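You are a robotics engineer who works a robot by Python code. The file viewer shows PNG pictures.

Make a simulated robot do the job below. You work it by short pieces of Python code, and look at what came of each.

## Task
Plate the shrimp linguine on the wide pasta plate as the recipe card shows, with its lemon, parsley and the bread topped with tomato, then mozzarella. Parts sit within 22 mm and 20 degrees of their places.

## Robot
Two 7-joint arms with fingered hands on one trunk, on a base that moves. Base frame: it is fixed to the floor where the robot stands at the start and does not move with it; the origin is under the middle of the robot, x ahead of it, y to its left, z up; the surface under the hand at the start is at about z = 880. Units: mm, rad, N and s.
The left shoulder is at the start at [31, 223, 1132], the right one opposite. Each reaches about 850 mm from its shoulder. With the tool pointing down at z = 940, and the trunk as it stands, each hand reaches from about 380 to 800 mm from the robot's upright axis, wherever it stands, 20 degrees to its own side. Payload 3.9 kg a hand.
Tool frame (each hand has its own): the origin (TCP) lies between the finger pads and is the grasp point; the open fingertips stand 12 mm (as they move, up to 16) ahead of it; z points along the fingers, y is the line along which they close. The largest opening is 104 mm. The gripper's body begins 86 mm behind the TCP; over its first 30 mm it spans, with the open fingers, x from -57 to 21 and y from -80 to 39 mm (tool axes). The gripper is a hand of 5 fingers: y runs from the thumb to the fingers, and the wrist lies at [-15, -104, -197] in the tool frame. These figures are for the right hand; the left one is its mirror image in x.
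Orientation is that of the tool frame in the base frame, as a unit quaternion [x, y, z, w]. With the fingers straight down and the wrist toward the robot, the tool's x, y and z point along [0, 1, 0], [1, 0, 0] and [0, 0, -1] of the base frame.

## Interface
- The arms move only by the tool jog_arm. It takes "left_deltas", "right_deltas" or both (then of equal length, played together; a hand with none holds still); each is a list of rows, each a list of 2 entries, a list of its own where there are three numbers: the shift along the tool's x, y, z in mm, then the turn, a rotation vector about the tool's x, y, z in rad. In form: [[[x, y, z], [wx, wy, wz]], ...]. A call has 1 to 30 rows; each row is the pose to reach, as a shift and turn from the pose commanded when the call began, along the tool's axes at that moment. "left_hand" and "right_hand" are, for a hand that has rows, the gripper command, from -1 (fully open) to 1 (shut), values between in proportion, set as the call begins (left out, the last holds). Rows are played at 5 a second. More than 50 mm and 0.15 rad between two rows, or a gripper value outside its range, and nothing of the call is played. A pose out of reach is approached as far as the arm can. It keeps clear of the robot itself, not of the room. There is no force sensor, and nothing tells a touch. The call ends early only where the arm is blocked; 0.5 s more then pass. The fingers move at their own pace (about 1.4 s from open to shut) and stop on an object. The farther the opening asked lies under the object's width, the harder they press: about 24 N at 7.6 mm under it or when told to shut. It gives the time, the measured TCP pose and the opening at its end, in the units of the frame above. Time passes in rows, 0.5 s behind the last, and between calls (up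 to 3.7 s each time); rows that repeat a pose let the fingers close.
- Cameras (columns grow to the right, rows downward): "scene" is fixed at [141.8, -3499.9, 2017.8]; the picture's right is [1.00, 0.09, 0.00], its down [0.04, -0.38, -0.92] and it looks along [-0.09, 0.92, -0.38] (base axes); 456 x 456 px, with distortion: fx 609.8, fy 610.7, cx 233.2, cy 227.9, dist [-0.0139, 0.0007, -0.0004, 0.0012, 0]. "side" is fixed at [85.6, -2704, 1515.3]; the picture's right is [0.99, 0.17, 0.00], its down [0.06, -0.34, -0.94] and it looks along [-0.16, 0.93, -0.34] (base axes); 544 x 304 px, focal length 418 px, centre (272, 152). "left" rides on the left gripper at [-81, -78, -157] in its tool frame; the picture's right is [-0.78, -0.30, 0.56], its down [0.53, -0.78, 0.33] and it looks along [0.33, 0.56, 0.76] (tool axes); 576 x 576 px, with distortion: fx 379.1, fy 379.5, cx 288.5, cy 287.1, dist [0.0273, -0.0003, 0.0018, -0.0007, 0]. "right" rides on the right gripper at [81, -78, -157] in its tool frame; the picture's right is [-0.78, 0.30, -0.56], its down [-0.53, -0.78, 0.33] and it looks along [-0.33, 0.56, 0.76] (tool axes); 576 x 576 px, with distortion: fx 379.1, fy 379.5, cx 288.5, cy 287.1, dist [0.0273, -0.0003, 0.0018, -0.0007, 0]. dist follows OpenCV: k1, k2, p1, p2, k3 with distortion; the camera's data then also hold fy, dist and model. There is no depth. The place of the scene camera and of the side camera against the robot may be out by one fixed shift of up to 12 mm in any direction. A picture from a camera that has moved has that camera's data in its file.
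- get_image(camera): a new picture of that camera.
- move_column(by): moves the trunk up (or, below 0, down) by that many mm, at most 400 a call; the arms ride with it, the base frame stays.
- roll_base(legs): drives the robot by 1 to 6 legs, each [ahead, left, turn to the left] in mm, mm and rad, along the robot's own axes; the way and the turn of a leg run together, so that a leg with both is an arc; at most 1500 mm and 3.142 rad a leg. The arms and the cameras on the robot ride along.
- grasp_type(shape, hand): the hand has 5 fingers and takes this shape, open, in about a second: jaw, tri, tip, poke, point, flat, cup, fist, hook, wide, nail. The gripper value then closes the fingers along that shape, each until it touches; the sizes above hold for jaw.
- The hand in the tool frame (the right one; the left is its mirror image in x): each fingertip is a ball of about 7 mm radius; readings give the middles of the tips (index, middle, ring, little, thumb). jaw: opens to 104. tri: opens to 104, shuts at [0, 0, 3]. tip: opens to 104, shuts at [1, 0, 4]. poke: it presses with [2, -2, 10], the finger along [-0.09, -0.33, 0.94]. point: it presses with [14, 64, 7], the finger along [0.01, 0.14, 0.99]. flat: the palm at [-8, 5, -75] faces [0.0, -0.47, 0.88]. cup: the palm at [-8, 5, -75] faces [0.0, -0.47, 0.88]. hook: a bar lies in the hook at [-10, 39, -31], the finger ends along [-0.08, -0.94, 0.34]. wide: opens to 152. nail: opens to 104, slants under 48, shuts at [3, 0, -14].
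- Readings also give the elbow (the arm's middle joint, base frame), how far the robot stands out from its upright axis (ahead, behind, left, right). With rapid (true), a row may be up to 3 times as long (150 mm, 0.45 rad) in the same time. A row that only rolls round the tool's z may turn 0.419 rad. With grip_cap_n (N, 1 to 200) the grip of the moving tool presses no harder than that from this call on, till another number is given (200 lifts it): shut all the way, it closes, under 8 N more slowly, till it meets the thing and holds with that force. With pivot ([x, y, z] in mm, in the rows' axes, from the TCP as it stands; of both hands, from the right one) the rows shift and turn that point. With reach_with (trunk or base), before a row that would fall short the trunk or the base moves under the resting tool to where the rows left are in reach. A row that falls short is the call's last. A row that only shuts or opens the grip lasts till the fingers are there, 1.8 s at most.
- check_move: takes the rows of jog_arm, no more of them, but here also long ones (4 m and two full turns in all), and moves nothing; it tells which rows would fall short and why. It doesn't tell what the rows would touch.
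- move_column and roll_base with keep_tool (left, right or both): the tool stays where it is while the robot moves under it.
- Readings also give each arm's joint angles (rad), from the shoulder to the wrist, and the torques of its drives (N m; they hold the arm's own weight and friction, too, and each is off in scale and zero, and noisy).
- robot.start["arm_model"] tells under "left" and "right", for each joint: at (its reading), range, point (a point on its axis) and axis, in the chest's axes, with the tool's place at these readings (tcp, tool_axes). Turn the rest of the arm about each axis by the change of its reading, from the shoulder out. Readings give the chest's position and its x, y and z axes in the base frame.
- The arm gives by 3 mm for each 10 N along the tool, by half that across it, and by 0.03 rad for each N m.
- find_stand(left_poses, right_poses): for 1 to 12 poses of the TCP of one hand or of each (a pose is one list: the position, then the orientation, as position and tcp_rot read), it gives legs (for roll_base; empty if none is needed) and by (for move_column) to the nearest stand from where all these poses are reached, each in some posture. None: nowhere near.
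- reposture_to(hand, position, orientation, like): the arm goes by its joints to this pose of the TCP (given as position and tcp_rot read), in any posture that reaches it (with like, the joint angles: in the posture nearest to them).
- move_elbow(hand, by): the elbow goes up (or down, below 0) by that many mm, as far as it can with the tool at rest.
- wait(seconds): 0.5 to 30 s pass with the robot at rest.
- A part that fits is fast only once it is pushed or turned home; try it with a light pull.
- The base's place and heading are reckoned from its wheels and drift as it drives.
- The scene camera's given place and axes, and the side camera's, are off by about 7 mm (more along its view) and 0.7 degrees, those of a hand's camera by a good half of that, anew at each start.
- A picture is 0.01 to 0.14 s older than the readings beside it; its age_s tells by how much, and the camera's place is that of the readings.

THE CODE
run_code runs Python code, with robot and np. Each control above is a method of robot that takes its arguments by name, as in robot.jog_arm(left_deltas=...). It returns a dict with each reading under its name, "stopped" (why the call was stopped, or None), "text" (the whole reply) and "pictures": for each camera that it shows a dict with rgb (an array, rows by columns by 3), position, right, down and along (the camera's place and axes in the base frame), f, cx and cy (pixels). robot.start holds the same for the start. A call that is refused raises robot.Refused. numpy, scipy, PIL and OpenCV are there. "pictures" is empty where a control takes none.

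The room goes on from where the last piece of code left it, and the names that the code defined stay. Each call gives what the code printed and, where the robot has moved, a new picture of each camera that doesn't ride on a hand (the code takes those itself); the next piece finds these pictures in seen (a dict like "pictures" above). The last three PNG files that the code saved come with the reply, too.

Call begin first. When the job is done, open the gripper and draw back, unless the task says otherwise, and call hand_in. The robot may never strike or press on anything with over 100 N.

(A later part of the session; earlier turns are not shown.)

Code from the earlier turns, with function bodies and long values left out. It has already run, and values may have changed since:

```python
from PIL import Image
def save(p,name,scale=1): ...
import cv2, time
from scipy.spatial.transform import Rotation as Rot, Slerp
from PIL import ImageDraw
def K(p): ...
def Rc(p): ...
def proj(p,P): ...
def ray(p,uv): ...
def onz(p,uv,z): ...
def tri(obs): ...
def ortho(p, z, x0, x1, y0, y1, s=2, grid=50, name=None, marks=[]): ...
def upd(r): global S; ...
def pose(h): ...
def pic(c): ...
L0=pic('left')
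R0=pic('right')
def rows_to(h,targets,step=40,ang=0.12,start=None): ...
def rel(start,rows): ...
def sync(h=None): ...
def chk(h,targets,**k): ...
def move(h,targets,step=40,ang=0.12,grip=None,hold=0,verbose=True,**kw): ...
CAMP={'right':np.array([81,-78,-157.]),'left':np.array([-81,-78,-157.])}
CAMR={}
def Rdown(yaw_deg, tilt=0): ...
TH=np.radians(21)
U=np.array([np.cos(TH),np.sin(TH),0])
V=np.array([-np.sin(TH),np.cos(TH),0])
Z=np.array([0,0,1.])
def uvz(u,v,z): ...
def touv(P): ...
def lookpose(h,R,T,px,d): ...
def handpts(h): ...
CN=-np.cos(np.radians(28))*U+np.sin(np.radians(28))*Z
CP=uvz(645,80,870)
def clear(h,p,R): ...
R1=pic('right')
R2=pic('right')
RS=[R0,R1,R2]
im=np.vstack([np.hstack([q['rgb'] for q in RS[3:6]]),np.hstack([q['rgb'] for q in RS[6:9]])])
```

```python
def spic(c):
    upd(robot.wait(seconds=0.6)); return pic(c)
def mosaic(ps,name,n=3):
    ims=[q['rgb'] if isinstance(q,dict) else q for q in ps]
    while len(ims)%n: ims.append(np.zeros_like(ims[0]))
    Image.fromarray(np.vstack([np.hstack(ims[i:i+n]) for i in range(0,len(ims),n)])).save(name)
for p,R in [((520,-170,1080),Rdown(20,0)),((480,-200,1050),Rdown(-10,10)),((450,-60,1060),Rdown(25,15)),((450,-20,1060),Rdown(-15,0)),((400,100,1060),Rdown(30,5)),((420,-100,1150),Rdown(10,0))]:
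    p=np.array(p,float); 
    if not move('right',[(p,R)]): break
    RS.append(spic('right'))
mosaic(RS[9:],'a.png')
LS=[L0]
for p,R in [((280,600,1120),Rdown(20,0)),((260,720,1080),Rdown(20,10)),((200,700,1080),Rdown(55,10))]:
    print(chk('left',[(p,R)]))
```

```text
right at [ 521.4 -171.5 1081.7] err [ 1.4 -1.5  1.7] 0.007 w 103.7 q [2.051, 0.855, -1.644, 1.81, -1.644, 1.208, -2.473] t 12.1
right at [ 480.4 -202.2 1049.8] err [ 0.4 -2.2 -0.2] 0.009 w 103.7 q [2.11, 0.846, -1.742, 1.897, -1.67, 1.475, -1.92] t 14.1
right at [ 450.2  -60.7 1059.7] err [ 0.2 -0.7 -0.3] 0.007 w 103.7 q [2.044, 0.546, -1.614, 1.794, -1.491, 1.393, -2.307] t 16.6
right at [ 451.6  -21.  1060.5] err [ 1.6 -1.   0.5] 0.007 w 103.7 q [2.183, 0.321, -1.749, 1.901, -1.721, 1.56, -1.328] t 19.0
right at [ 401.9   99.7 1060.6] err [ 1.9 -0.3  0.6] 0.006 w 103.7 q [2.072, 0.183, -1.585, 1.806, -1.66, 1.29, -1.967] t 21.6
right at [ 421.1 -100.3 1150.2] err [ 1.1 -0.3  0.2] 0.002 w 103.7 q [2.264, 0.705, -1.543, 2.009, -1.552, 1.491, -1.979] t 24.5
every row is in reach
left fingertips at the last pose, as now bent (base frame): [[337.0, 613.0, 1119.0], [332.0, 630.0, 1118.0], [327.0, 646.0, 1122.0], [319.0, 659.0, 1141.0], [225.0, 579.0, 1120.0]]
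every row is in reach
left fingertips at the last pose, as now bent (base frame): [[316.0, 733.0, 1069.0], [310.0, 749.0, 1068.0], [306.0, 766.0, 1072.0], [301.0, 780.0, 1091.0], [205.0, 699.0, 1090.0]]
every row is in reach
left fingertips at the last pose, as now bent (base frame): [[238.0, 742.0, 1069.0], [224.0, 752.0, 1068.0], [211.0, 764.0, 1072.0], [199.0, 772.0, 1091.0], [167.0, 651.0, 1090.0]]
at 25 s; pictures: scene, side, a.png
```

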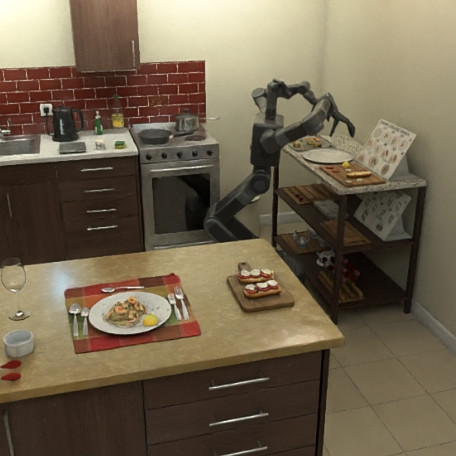

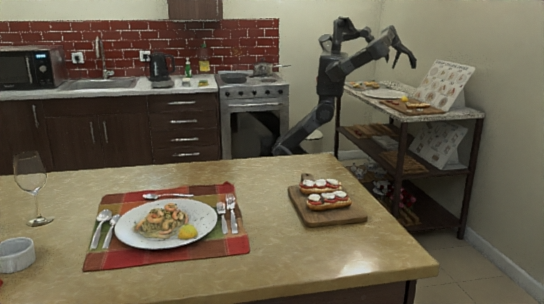

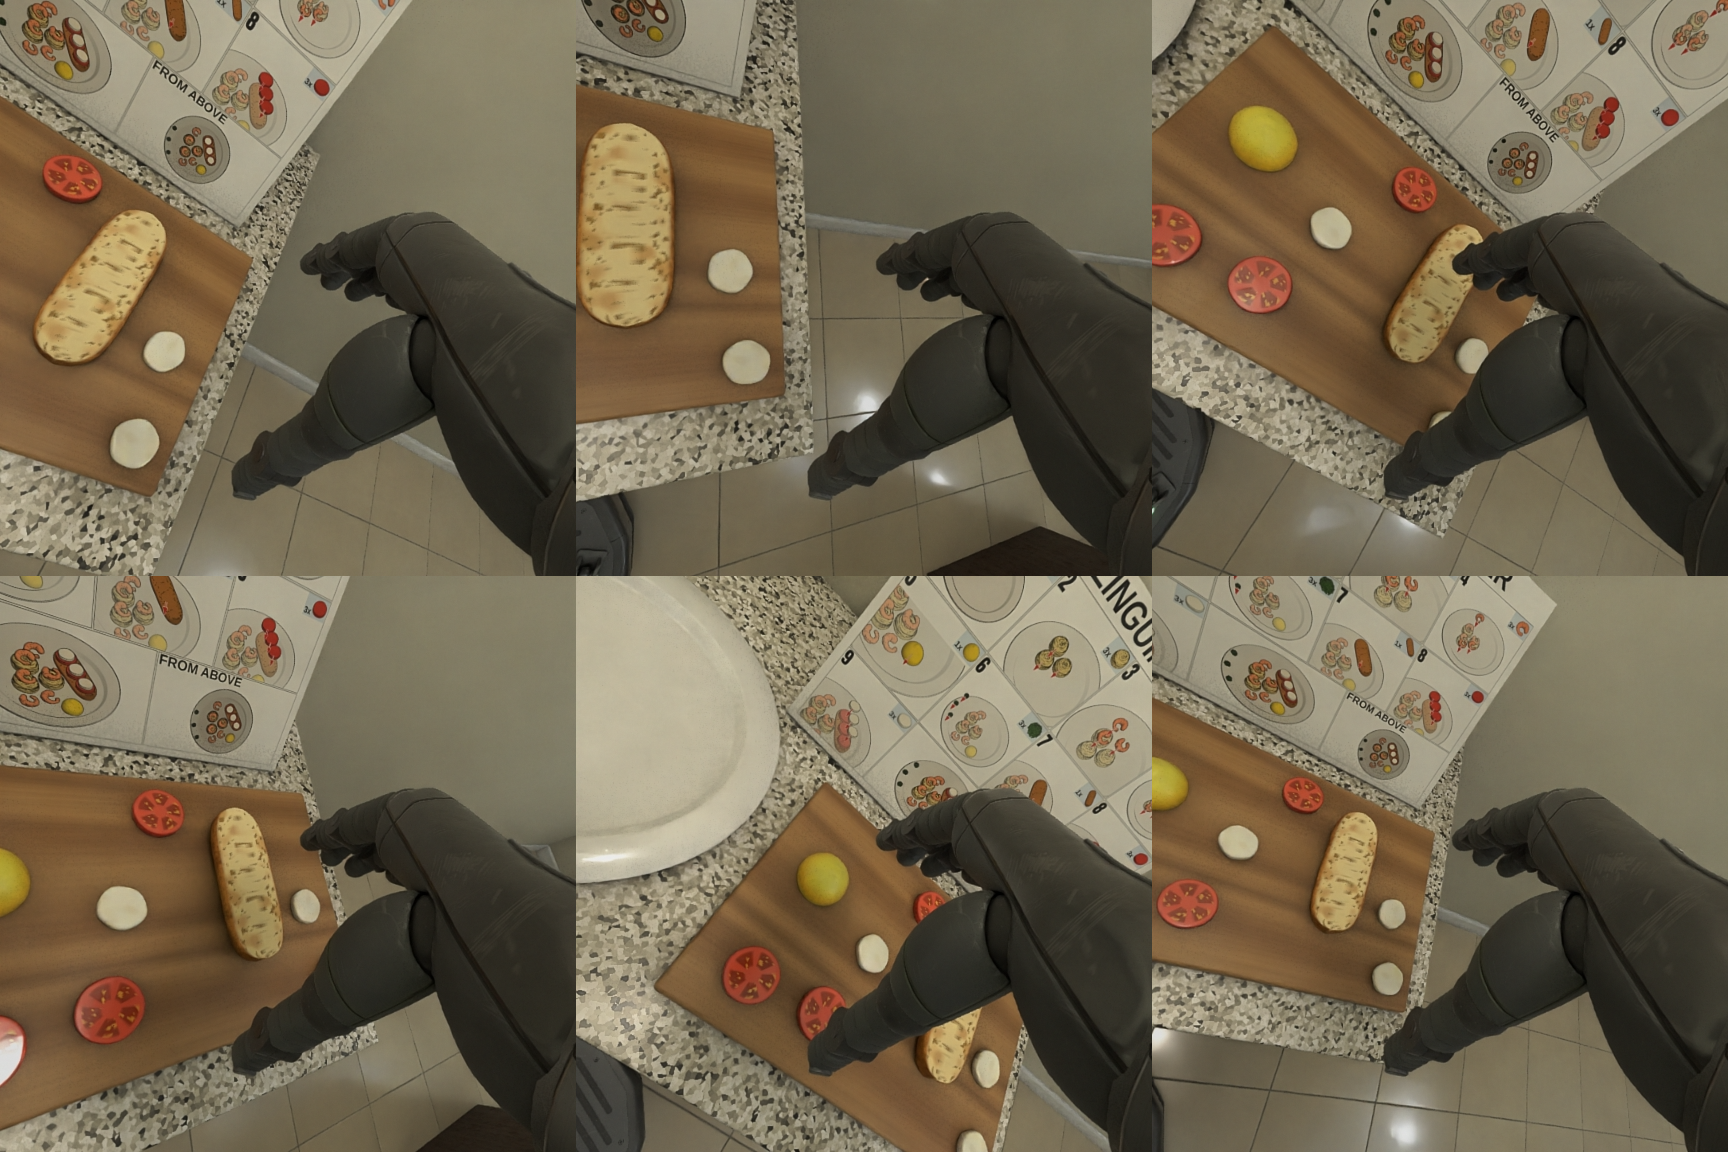

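```python
for p,R in [((280,600,1120),Rdown(20,0)),((260,760,1080),Rdown(20,10)),((170,720,1080),Rdown(55,10)),((180,680,1120),Rdown(10,5)),((260,560,1060),Rdown(50,15)),((340,470,1100),Rdown(-10,10)),((380,450,1050),Rdown(15,5)),((300,420,1130),Rdown(20,10))]:
    p=np.array(p,float); 
    if not move('left',[(p,R)]): break
    LS.append(spic('left'))
mosaic(LS,'a.png')
```

```text
left at [ 281.2  600.9 1122.6] err [1.2 0.9 2.6] 0.005 w 103.6 q [1.066, 2.155, -0.723, 1.78, 1.852, -1.196, 0.159] t 27.3
left at [ 261.6  758.8 1081.5] err [ 1.6 -1.2  1.5] 0.006 w 103.9 q [0.82, 1.841, -0.511, 0.993, 1.777, -1.449, -0.365] t 29.8
left at [ 170.3  719.7 1083.3] err [ 0.3 -0.3  3.3] 0.002 w 103.9 q [1.002, 2.258, -0.955, 1.52, 1.782, -1.236, 0.386] t 32.7
left at [ 180.7  678.6 1123.4] err [ 0.7 -1.4  3.4] 0.003 w 103.9 q [1.232, 2.182, -0.862, 1.447, 2.002, -1.44, -0.41] t 35.2
left at [ 259.2  558.7 1062.3] err [-0.8 -1.3  2.3] 0.004 w 103.9 q [0.813, 2.211, -0.689, 1.951, 1.758, -1.288, 0.864] t 37.7
left at [ 340.5  470.  1103.1] err [0.5 0.  3.1] 0.003 w 103.9 q [0.73, 1.854, -0.251, 1.862, 1.902, -1.428, 0.047] t 41.0
left at [ 380.2  448.9 1052.9] err [ 0.2 -1.1  2.9] 0.003 w 103.9 q [0.552, 1.85, -0.227, 2.049, 1.562, -1.246, 0.702] t 43.1
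left at [ 301.   419.  1131.8] err [ 1.  -1.   1.8] 0.005 w 103.9 q [0.705, 2.049, -0.131, 2.112, 1.869, -1.461, 0.761] t 44.9
at 45 s; pictures: scene, side, a.png
```

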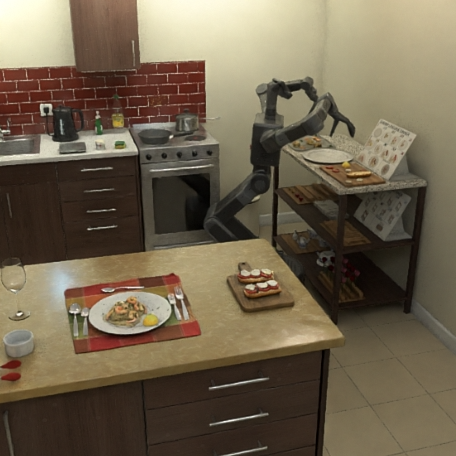

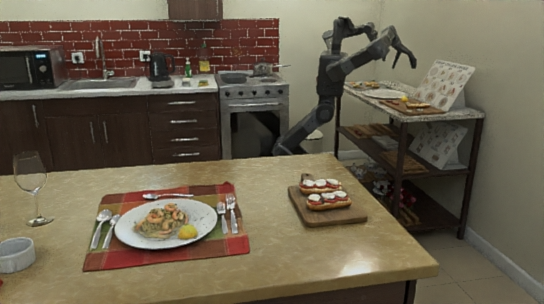

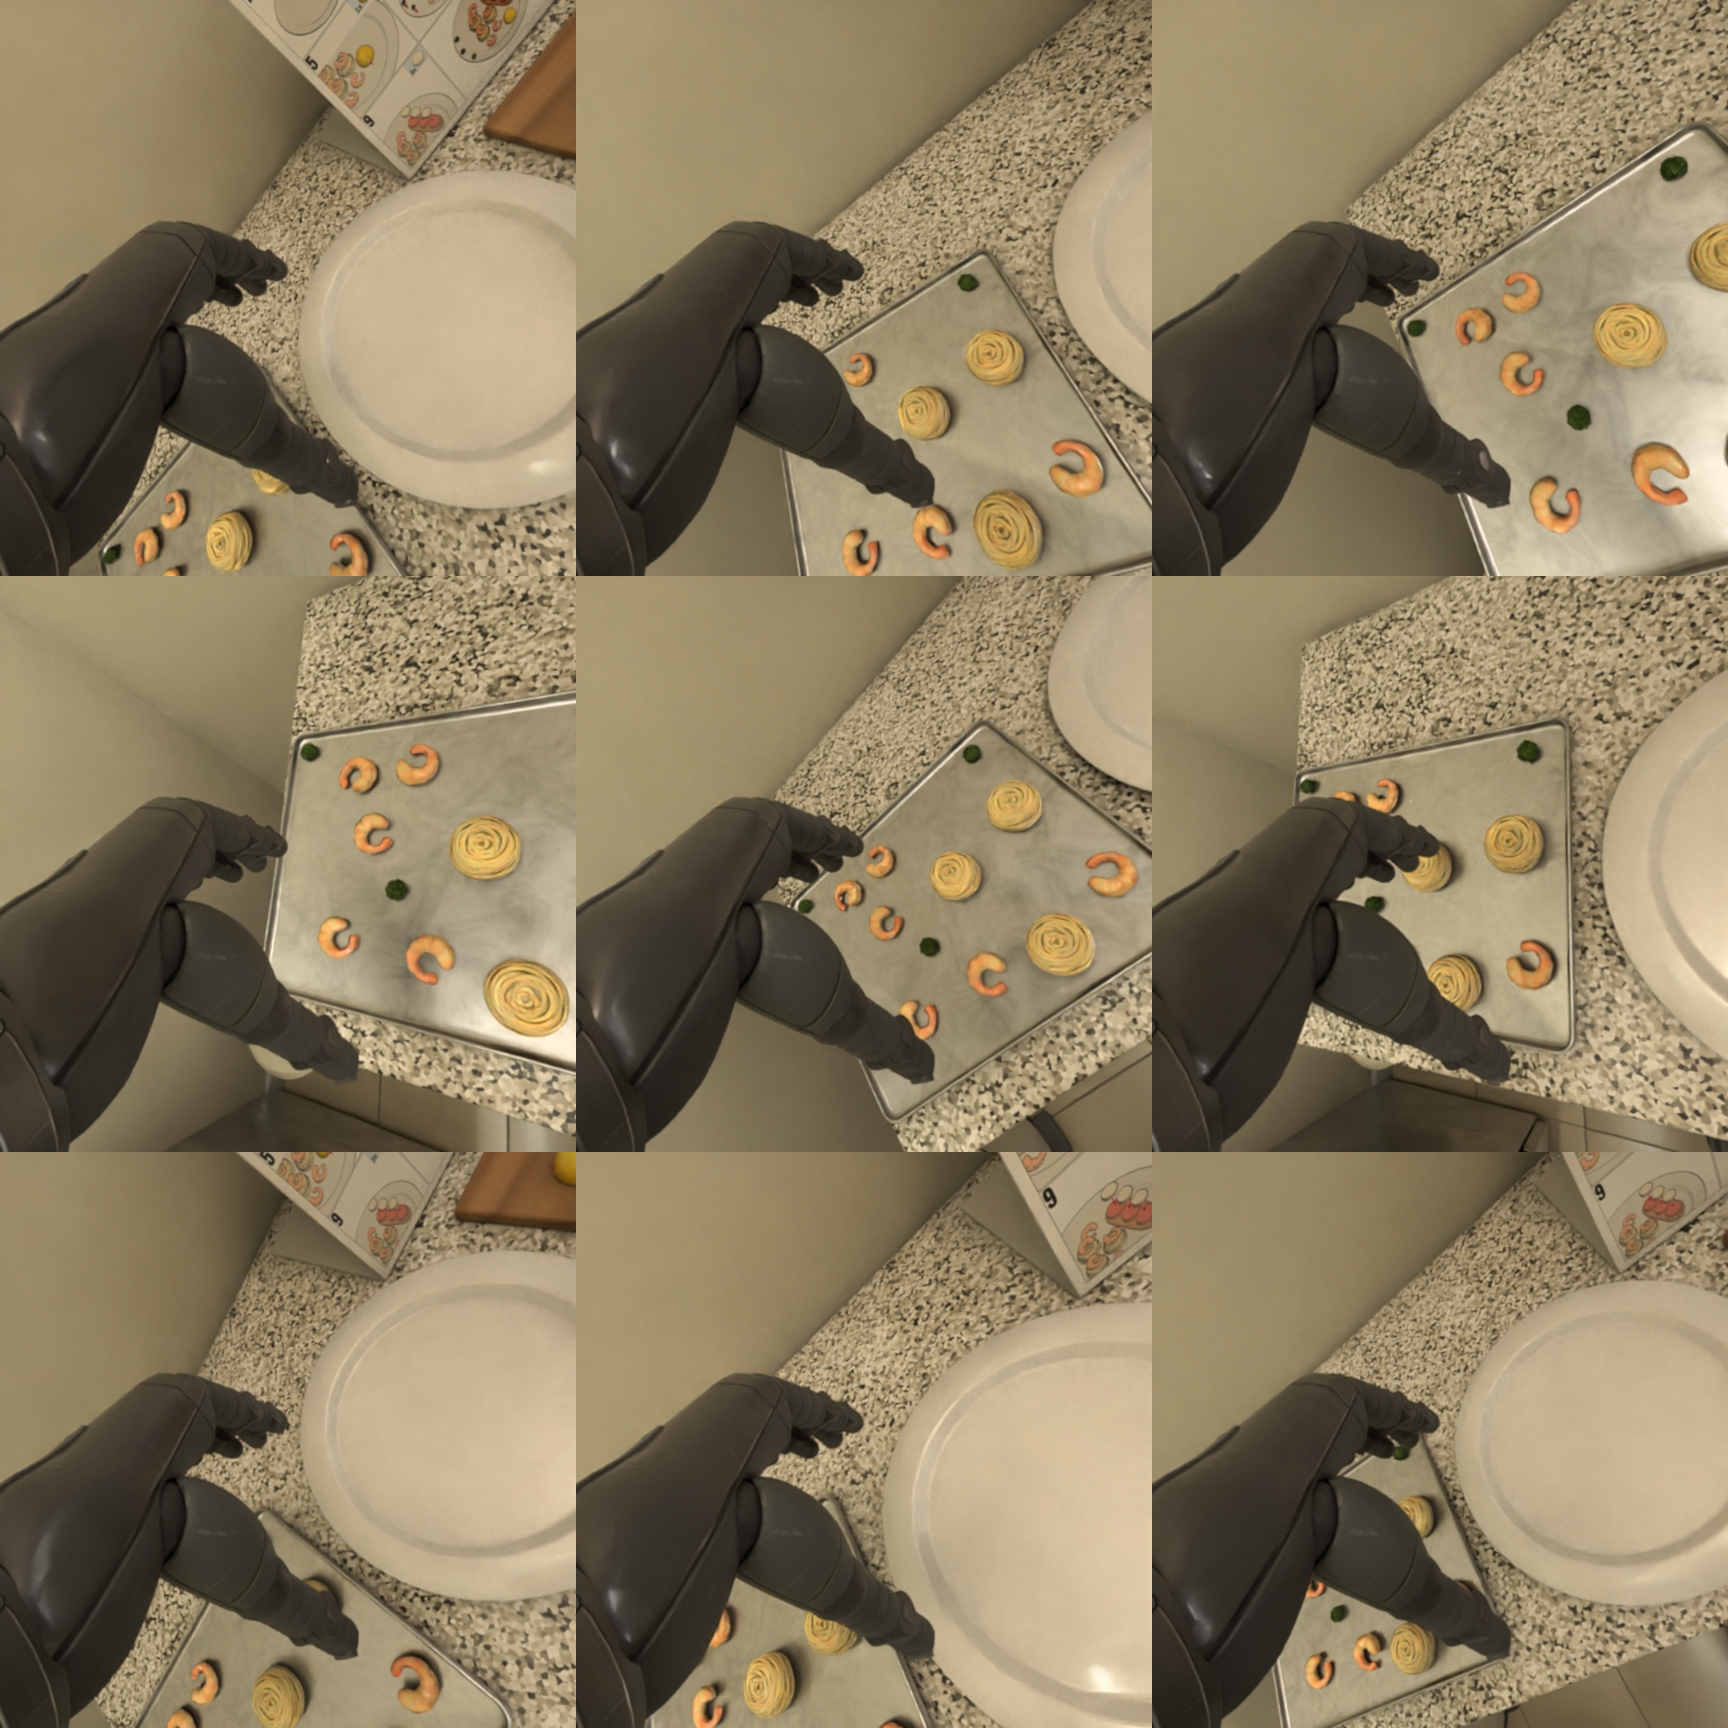

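```python
from scipy.optimize import least_squares
from scipy.sparse import lil_matrix
HM={}
m=np.zeros((576,576),np.uint8)
cv2.fillPoly(m,[np.array([(292,245),(380,210),(440,200),(520,250),(576,275),(576,576),(500,576),(425,420),(310,490),(235,510),(222,460),(300,385),(335,325),(295,285)])],255)
HM['right']=m; HM['left']=cv2.dilate(m[:,::-1].copy(),np.ones((21,21),np.uint8))
def planeimg(p,O,A,B,a0,a1,b0,b1,s,mask=False):
    W=int((a1-a0)*s);H=int((b1-b0)*s)
    aa,bb=np.meshgrid(a0+(np.arange(W)+.5)/s,b1-(np.arange(H)+.5)/s)
    P=O+aa.reshape(-1,1)*A+bb.reshape(-1,1)*B
    uv=proj(p,P).astype(np.float32).reshape(H,W,2)
    im=cv2.remap(np.asarray(p['rgb']).astype(np.uint8),uv[...,0],uv[...,1],cv2.INTER_CUBIC)
    if mask:
        mk=cv2.remap(255-HM[p['cam']],uv[...,0],uv[...,1],cv2.INTER_NEAREST)
        return im,mk,uv
    return im
CA=-V; CB=np.cross(CN,CA); print(CB)
sift=cv2.SIFT_create(4000,contrastThreshold=0.02)
ALL=RS+LS
def feats(p,O,A,B,a0,a1,b0,b1,s):
    im,mk,uv=planeimg(p,O,A,B,a0,a1,b0,b1,s,True)
    mk=cv2.erode(mk,np.ones((9,9),np.uint8))
    kp,de=sift.detectAndCompute(cv2.cvtColor(im,cv2.COLOR_RGB2GRAY),mk)
    if de is None or len(kp)<5: return None
    xy=np.array([k.pt for k in kp],np.float32)
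    px=np.stack([cv2.remap(uv[...,i],xy[:,:1],xy[:,1:],cv2.INTER_LINEAR)[:,0] for i in(0,1)],1)
    return xy/s,px,de
FT=[feats(p,np.array([0,0,870.]),-V,U,-720,400,280,900,1.3) for p in ALL]
FC=[feats(p,CP,CA,CB,-20,480,-10,360,1.6) for p in ALL]
bf=cv2.BFMatcher()
def match(F,i,j,maxd=30):
    if F[i] is None or F[j] is None: return None
    ms=bf.knnMatch(F[i][2],F[j][2],k=2)
    g=np.array([(a.queryIdx,a.trainIdx) for a,b in ms if a.distance<0.75*b.distance])
    if len(g)<12: return None
    a=F[i][0][g[:,0]];b=F[j][0][g[:,1]]; ok=np.linalg.norm(a-b,axis=1)<maxd
    g,a,b=g[ok],a[ok],b[ok]
    if len(g)<12: return None
    H,inl=cv2.findHomography(a,b,cv2.RANSAC,0.9)
    if H is None: return None
    inl=inl[:,0]>0
    if inl.sum()<12: return None
    g=g[inl]; 
    if len(g)>60: g=g[np.random.choice(len(g),60,replace=False)]
    return F[i][1][g[:,0]],F[j][1][g[:,1]]
MT=[];
for i in range(len(ALL)):
    for j in range(i):
        for k,F in enumerate((FT,FC)):
            r=match(F,i,j)
            if r is not None: MT.append((k,i,j,r[0],r[1]))
print(len(MT),sum(m[0]==0 for m in MT),sum(len(m[3]) for m in MT))
print([(m[0],m[1],m[2],len(m[3])) for m in MT if m[1]>=15 and m[2]<15])
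```

```text
[0.43828946 0.16824356 0.88294759]
274 155 14697
[(0, 15, 0, 60), (1, 15, 0, 60), (0, 15, 1, 20), (1, 15, 1, 33), (0, 15, 3, 17), (0, 15, 4, 23), (1, 15, 4, 14), (0, 15, 5, 60), (1, 15, 5, 39), (0, 15, 6, 39), (1, 15, 6, 36), (0, 15, 11, 54), (0, 15, 12, 20), (0, 15, 13, 60), (1, 15, 13, 60), (0, 15, 14, 33), (1, 15, 14, 25), (0, 16, 5, 41), (0, 16, 13, 60), (0, 21, 0, 60), (1, 21, 0, 52), (0, 21, 5, 60), (1, 21, 5, 20), (0, 21, 6, 16), (0, 21, 11, 37), (0, 21, 13, 60), (1, 21, 13, 37), (0, 22, 0, 57), (1, 22, 0, 52), (0, 22, 5, 60), (1, 22, 5, 32), (0, 22, 13, 60), (1, 22, 13, 60), (0, 23, 0, 60), (1, 23, 0, 40), (0, 23, 5, 60), (1, 23, 5, 22), (0, 23, 11, 21), (0, 23, 13, 60), (1, 23, 13, 43)]
at 45 s; pictures: none, as the robot has not moved
```

```python
def normc(p,uv):
    n=cv2.undistortPoints(np.asarray(uv,float).reshape(-1,1,2),K(p),np.asarray(p['dist'],float)).reshape(-1,2)
    return np.c_[n,np.ones(len(n))]
MN=[(k,i,j,normc(ALL[i],a),normc(ALL[j],b)) for k,i,j,a,b in MT]
N=len(ALL); RC0=[Rc(p) for p in ALL]
def cams(x):
    out=[]
    for i,p in enumerate(ALL):
        o=x[0:6] if p['cam']=='right' else x[6:12]
        e=x[18+6*i:24+6*i]
        Rw=RC0[i].T@Rot.from_rotvec(o[3:]/1000+e[3:]/1000).as_matrix()
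        out.append((p['position']+RC0[i].T@(o[:3]+e[:3]),Rw))
    return out
def planes(x):
    n1=np.array([x[13]/1000,x[14]/1000,1]);n1/=np.linalg.norm(n1)
    n2=CN+x[16]/1000*CA+x[17]/1000*CB;n2/=np.linalg.norm(n2)
    return [(np.array([400,300,870+x[12]]),n1),(CP+x[15]*CN,n2)]
def res(x):
    C=cams(x);PL=planes(x);out=[]
    for k,i,j,a,b in MN:
        O,n=PL[k]; d=a@C[i][1].T; P=C[i][0]+d*(((O-C[i][0])@n)/(d@n))[:,None]
        X=(P-C[j][0])@C[j][1]; out.append(((X[:,:2]/X[:,2:]-b[:,:2])*379).ravel()*0.3)
    pe=x[18:].reshape(N,6)/np.array([.6,.6,.6,2,2,2])
    pe[3:9]*=0.5; pe[1:3]*=.5
    return np.concatenate(out+[pe.ravel(),x[:12]/np.array([4,4,4,8,8,8]*2),x[13:15]/3])
t=time.time();sol=least_squares(res,np.zeros(18+6*N),loss='soft_l1',f_scale=1.0,max_nfev=15);print(time.time()-t)
x=sol.x;print(x[:18].round(2)); print(x[18:].reshape(N,6).round(1)); r=res(x)[:-6*N-14]/0.3; print(np.median(abs(r)),r.std())
print(np.sqrt(np.diag(np.linalg.inv(sol.jac.T@sol.jac)))[:18].round(2))
```

```text
19.0273175239563
[-1.85  0.91 -2.77 -6.48 -9.64 -0.9   0.41 -1.09 -3.17  5.19 -4.87  5.43
  7.17 -4.31  1.43 19.58 -1.25 39.68]
[[ -0.2   0.3  -0.    0.1   0.6  -1.1]
 [  0.6  -4.7  -2.4 -14.    0.5  -2. ]
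 [  2.    0.4   0.3  -3.5  -7.2   0.3]
 [ -2.8  -4.2  -0.5 -16.    7.2   1.6]
 [ -0.6  -3.7  -0.9 -13.7  -1.5  -4.2]
 [  0.6  -0.3  -0.2  -0.5  -3.5  -1.4]
 [ -0.7   1.4   0.2  -0.    2.7  -0.5]
 [  0.8   2.8   0.8   3.7  -4.    1.8]
 [ -1.   -0.5  -1.7  -3.8   6.2   4.3]
 [ -0.2  -1.1  -0.4  -4.3   1.2  -0.1]
 [ -0.3  -0.1   1.9   3.2   0.7  -4.2]
 [  0.9   0.4   0.3   1.5  -1.8   2.3]
 [ -0.9  -0.    0.2   0.3   0.8   0.2]
 [  0.1   0.2  -0.5   2.7  -2.    0.2]
 [  1.1   0.5   0.3   0.3  -0.5   1.3]
 [ -0.   -0.1   0.3  -0.1  -0.2  -1.1]
 [ -0.2  -0.    0.    0.5  -1.    0.2]
 [  0.2  -0.   -0.1   0.8   1.1   1. ]
 [  0.3  -0.    0.6   0.    0.8   0.8]
 [ -0.3   0.2   0.3  -0.7  -0.6   0.9]
 [  0.1  -0.3  -0.2   2.4   0.4   0.4]
 [  0.2  -0.2  -0.5   0.1   0.8  -0.6]
 [ -0.4   0.2  -0.   -1.3  -1.1  -0.6]
 [  0.1   0.3  -0.3  -0.8  -0.5  -0.8]]
0.28986543998793635 2.676121757021004
[1.1  0.96 1.39 2.17 1.91 1.78 1.17 0.88 1.46 1.98 1.92 1.77 1.66 2.27
 1.67 1.37 2.15 2.73]
at 45 s; pictures: none, as the robot has not moved
```

```python
def pairres(x):
    C=cams(x);PL=planes(x);out=[]
    for k,i,j,a,b in MN:
        O,n=PL[k]; d=a@C[i][1].T; P=C[i][0]+d*(((O-C[i][0])@n)/(d@n))[:,None]
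        X=(P-C[j][0])@C[j][1]; out.append(np.linalg.norm((X[:,:2]/X[:,2:]-b[:,:2])*379,axis=1))
    return out
for it in range(2):
    pr=pairres(x); M2=[]
    for m_,e in zip(MN,pr):
        ok=e<1.5
        if ok.mean()>0.7: M2.append((m_[0],m_[1],m_[2],m_[3][ok],m_[4][ok]))
    print(len(MN),len(M2)); MN=M2
    sol=least_squares(res,x,loss='soft_l1',f_scale=1.0,max_nfev=10);x=sol.x
    print(x[:18].round(2)); r=res(x)[:-6*N-14]/0.3; print(np.median(abs(r)),r.std())
print(x[18:].reshape(N,6).round(1))
XCAL=x.copy()
def fix(p,extra=None):
    if p.get('fixed'): return p
    o=XCAL[0:6] if p['cam']=='right' else XCAL[6:12]
    if extra is not None: o=o+extra
    R=Rc(p); Rw=R.T@Rot.from_rotvec(o[3:]/1000).as_matrix()
    q=dict(p); q['position']=p['position']+R.T@o[:3]; q['right'],q['down'],q['along']=Rw.T; q['fixed']=True; q['raw']=p
    return q
AF=[fix(p,x[18+6*i:24+6*i]) for i,p in enumerate(ALL)]
(_,_),(CO,CN2)=planes(x); CA2=np.cross(Z,CN2);CA2/=np.linalg.norm(CA2); CB2=np.cross(CN2,CA2); print(CO,CN2,CA2,CB2,np.degrees(np.arctan2(CA2[1],CA2[0])))
def fuse(ps,O,A,B,a0,a1,b0,b1,s,pw=6):
    acc=0;ws=0
    for p in ps:
        im,mk,uv=planeimg(p,O,A,B,a0,a1,b0,b1,s,True)
        J=np.abs(np.gradient(uv[...,0],axis=0)*np.gradient(uv[...,1],axis=1)-np.gradient(uv[...,0],axis=1)*np.gradient(uv[...,1],axis=0))*s*s
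        w=np.minimum(cv2.distanceTransform((mk>200).astype(np.uint8),cv2.DIST_L2,3)/(10*s),1)*np.clip(J,0,10)**(pw/2)
        acc=acc+im*w[...,None];ws=ws+w
    return (acc/(ws[...,None]+1e-12)).clip(0,255).astype(np.uint8)
im=fuse(AF[:15],CO,CA2,CB2,-20,480,-10,380,3.2)
Image.fromarray(cv2.convertScaleAbs(im,alpha=1.4)).save('a.png')
```

```text
274 233
[-2.41  0.97 -4.25 -4.19 -7.12 -1.33 -0.19 -1.55 -4.77  3.62 -5.94  4.93
  9.18  0.36  1.73 20.18 -3.85 34.9 ]
0.15073703080847972 0.2720385709146637
233 233
[-2.41  0.97 -4.24 -4.19 -7.13 -1.32 -0.2  -1.54 -4.75  3.64 -5.92  4.93
  9.18  0.36  1.74 20.16 -3.93 34.95]
0.15070018806292163 0.2704214496627196
[[-0.   0.4  0.  -0.7 -0.3 -1. ]
 [ 0.1  0.  -0.2 -0.6  0.3  0.2]
 [ 0.6  0.6 -0.  -0.1 -0.9  0.2]
 [ 0.2 -0.3  0.1 -0.6 -0.   0.3]
 [-0.8 -0.3  0.  -0.2 -1.  -0.2]
 [-0.5 -0.   0.2  1.2  0.1 -0.1]
 [ 0.4  1.1  0.4  0.8 -0.2 -0.7]
 [-0.1  0.6  0.1  0.5 -0.5 -0.1]
 [ 0.6 -0.5 -0.8  0.6  1.2  3.4]
 [-0.   0.  -0.3 -0.7  0.9 -0.7]
 [-0.1 -0.3  0.3  0.8 -0.2  0.1]
 [ 0.1 -0.1  0.2 -0.4 -0.3  2.6]
 [-0.2  0.1 -0.2  0.1 -0.2 -0.6]
 [-0.2 -0.3 -0.4  0.7 -0.5 -1.2]
 [ 0.3  0.   0.3 -0.4  0.6  0.8]
 [ 0.  -0.2  0.6  0.5 -0.1 -0.5]
 [-0.2 -0.1  0.1  0.5 -1.3 -0.2]
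 [ 0.2  0.  -0.2  0.3  1.1  0.6]
 [ 0.2  0.1  0.2 -0.6  0.4  0.2]
 [-0.2  0.1  0.3 -0.8 -0.3  0.4]
 [-0.1 -0.2 -0.5  1.9  0.4  0.3]
 [ 0.4 -0.2 -0.5  0.2  1.2 -0.4]
 [-0.3  0.3  0.1 -0.9 -1.4 -0.2]
 [ 0.   0.2 -0.3 -0.5 -0.3  0.1]]
[556.87209379 299.45476841 879.46449267] [-0.80989305 -0.30667762  0.50002209] [ 0.35412602 -0.93519771  0.        ] [0.46761951 0.17707083 0.86601265] -69.26011005621295
at 45 s; pictures: a.png
```

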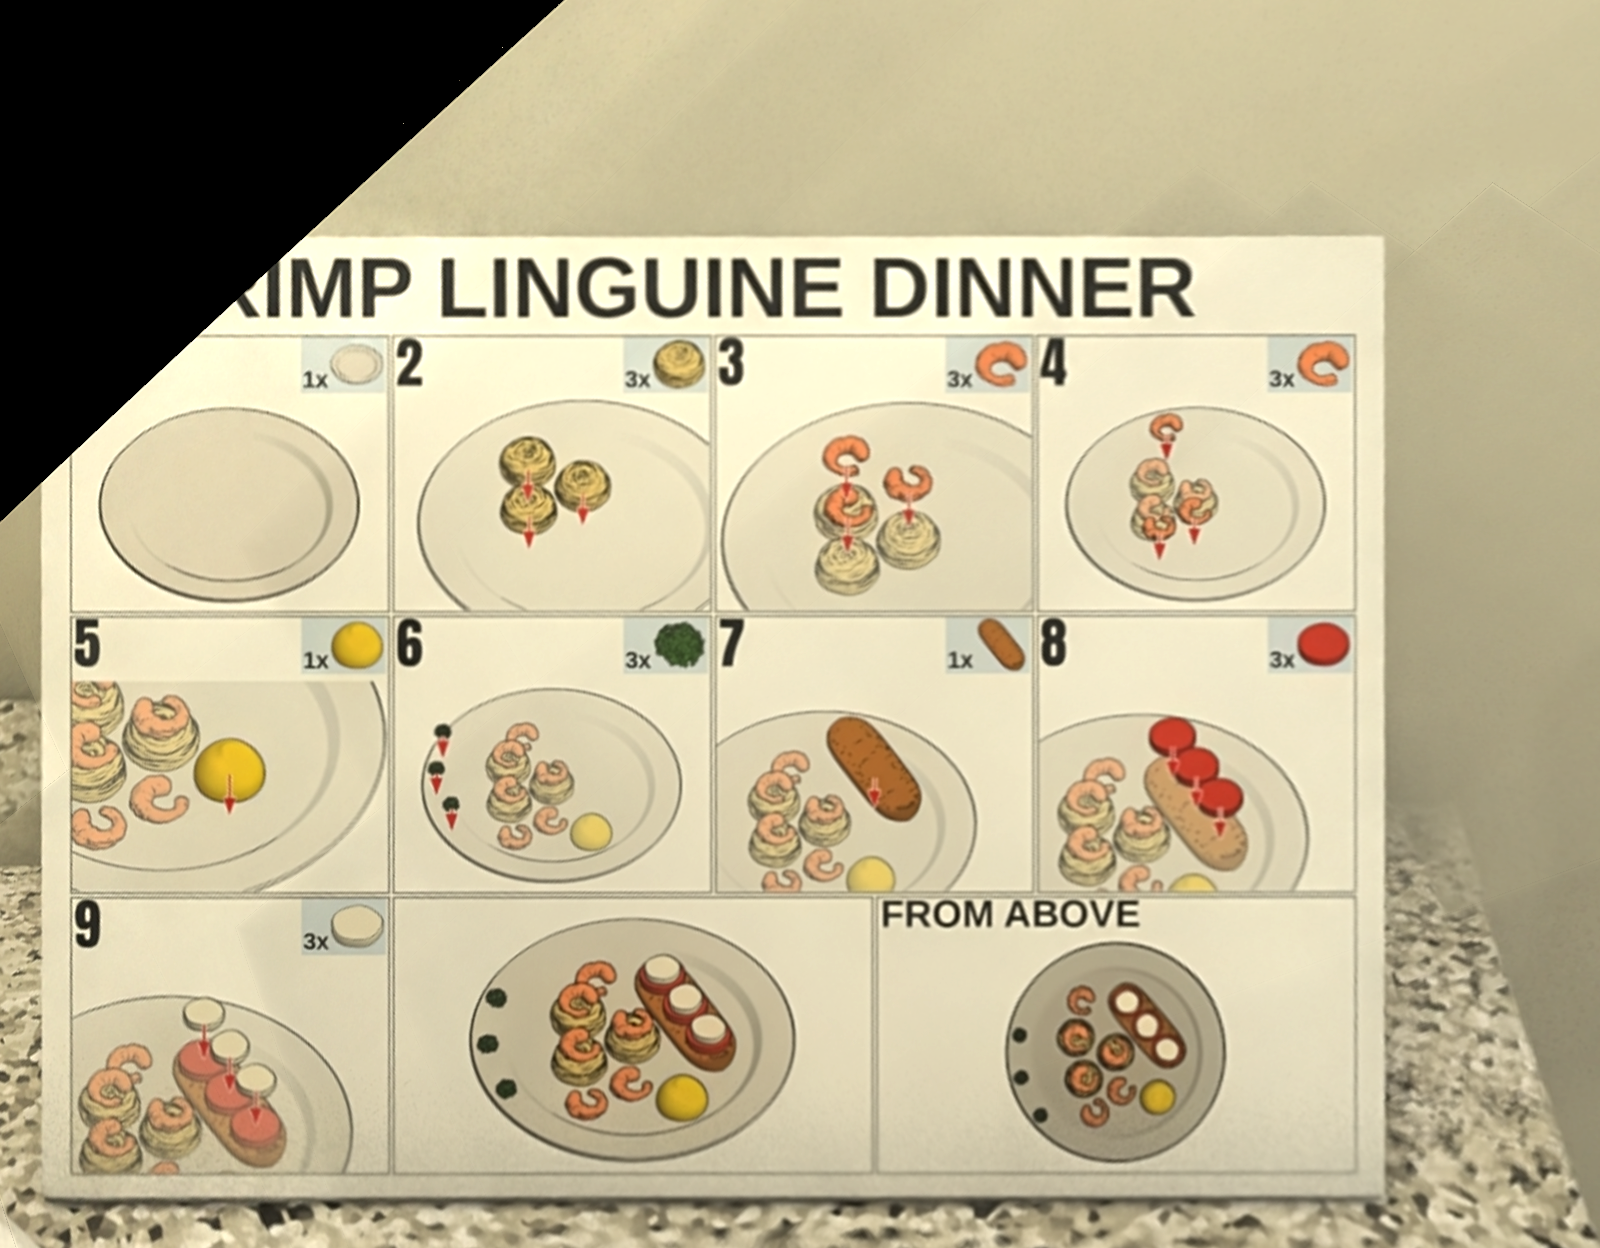

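```python
a_c,b_c=-20+1115/3.2,380-1052/3.2
im=fuse(AF[:15],CO,CA2,CB2,a_c-40,a_c+40,b_c-40,b_c+40,14,pw=8)
def sharp(im,sg,k): 
    f=im.astype(float); return (f+k*(f-cv2.GaussianBlur(f,(0,0),sg))).clip(0,255).astype(np.uint8)
TOP=im
Image.fromarray(cv2.convertScaleAbs(sharp(im,8,0.8),alpha=1.7)).save('a.png')
a_d,b_d=-20+632/3.2,380-1040/3.2
im=fuse(AF[:15],CO,CA2,CB2,a_d-55,a_d+55,b_d-42,b_d+42,12,pw=8); OBL=im
Image.fromarray(cv2.convertScaleAbs(sharp(im,6,0.6),alpha=1.5)).save('b.png')
im=fuse(AF[:15],CO,CA2,CB2,100,410,185,280,5,pw=8)
Image.fromarray(cv2.convertScaleAbs(sharp(im,3,0.6),alpha=1.3)).save('c.png')
```

```text
at 45 s; pictures: a.png, b.png, c.png
```

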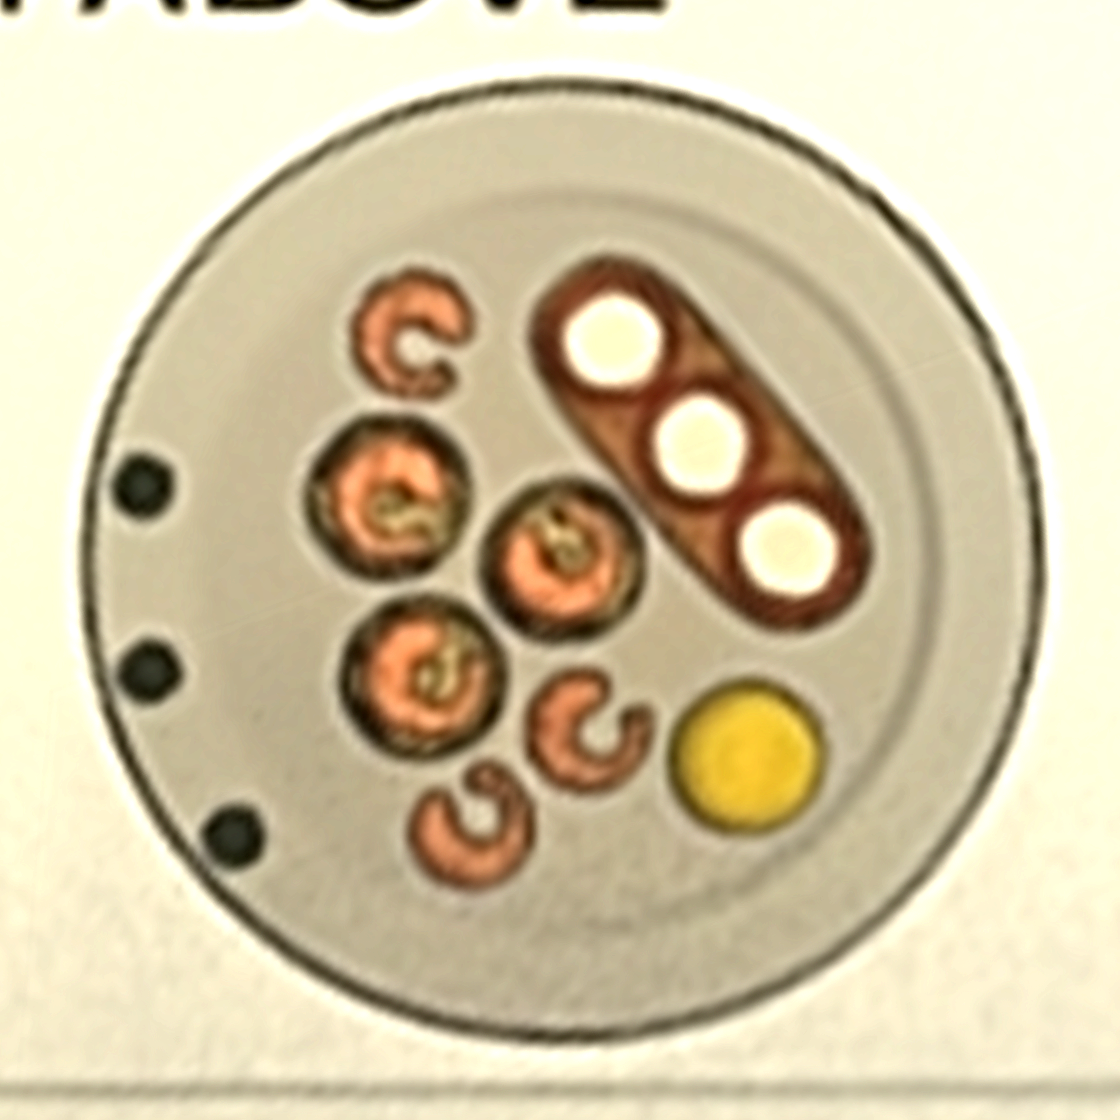

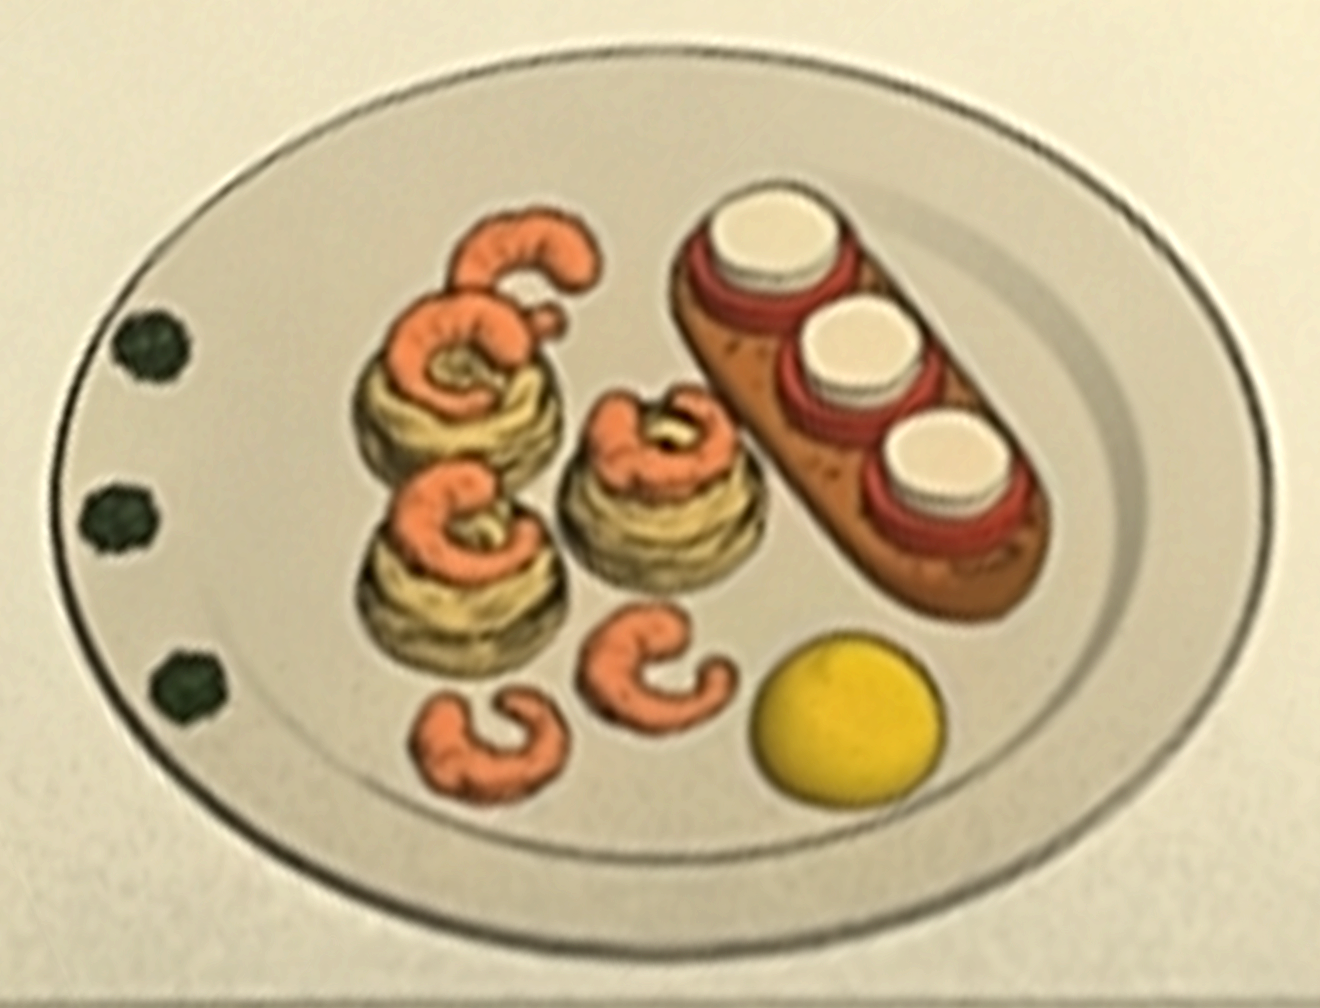

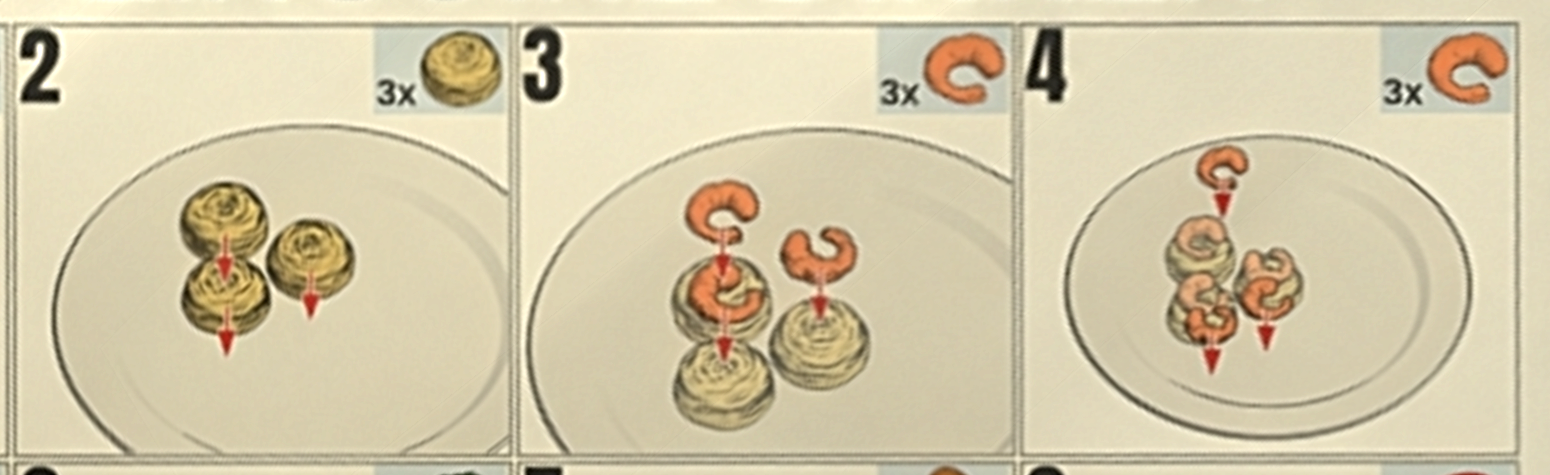

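```python
TH=np.radians(20.75); U=np.array([np.cos(TH),np.sin(TH),0]); V=np.array([-np.sin(TH),np.cos(TH),0])
def grid_on(im,u0,u1,v0,v1,s,grid=50,marks=[],circles=[]):
    I=Image.fromarray(im); d=ImageDraw.Draw(I,'RGBA'); W,H=I.size
    if grid:
      for x_ in range(int(np.ceil(u0/grid))*grid,int(u1)+1,grid):
        d.line([(0,(u1-x_)*s),(W,(u1-x_)*s)],fill=(0,255,255,60)); d.text((2,(u1-x_)*s),str(x_),fill=(0,0,255,255))
      for y in range(int(np.ceil(v0/grid))*grid,int(v1)+1,grid):
        d.line([((v1-y)*s,0),((v1-y)*s,H)],fill=(0,255,255,60)); d.text(((v1-y)*s+2,2),str(y),fill=(0,0,255,255))
    for m in marks:
        u,v=(v1-m[1])*s,(u1-m[0])*s
        d.line([(u-6,v),(u+6,v)],fill=(255,0,255,255)); d.line([(u,v-6),(u,v+6)],fill=(255,0,255,255))
    for m in circles:
        u,v,r=(v1-m[1])*s,(u1-m[0])*s,m[2]*s
        d.ellipse([u-r,v-r,u+r,v+r],outline=(0,0,255,200))
    return np.array(I)
def top(ps,z,u0,u1,v0,v1,s=2,name=None,grid=50,marks=[],circles=[],pw=6,gain=1.15):
    if isinstance(ps,dict): im=planeimg(ps,np.array([0,0,z],float),-V,U,-v1,-v0,u0,u1,s)
    else: im=fuse(ps,np.array([0,0,z],float),-V,U,-v1,-v0,u0,u1,s,pw)
    im=grid_on(cv2.convertScaleAbs(im,alpha=gain),u0,u1,v0,v1,s,grid,marks,circles)
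    if name: Image.fromarray(im).save(name)
    return im
_=top(AF[15:],888,290,680,20,760,2.1,'a.png')
_=top([AF[0]]+AF[9:15],898,290,680,-420,60,2.6,'b.png')
```

```text
at 45 s; pictures: a.png, b.png
```

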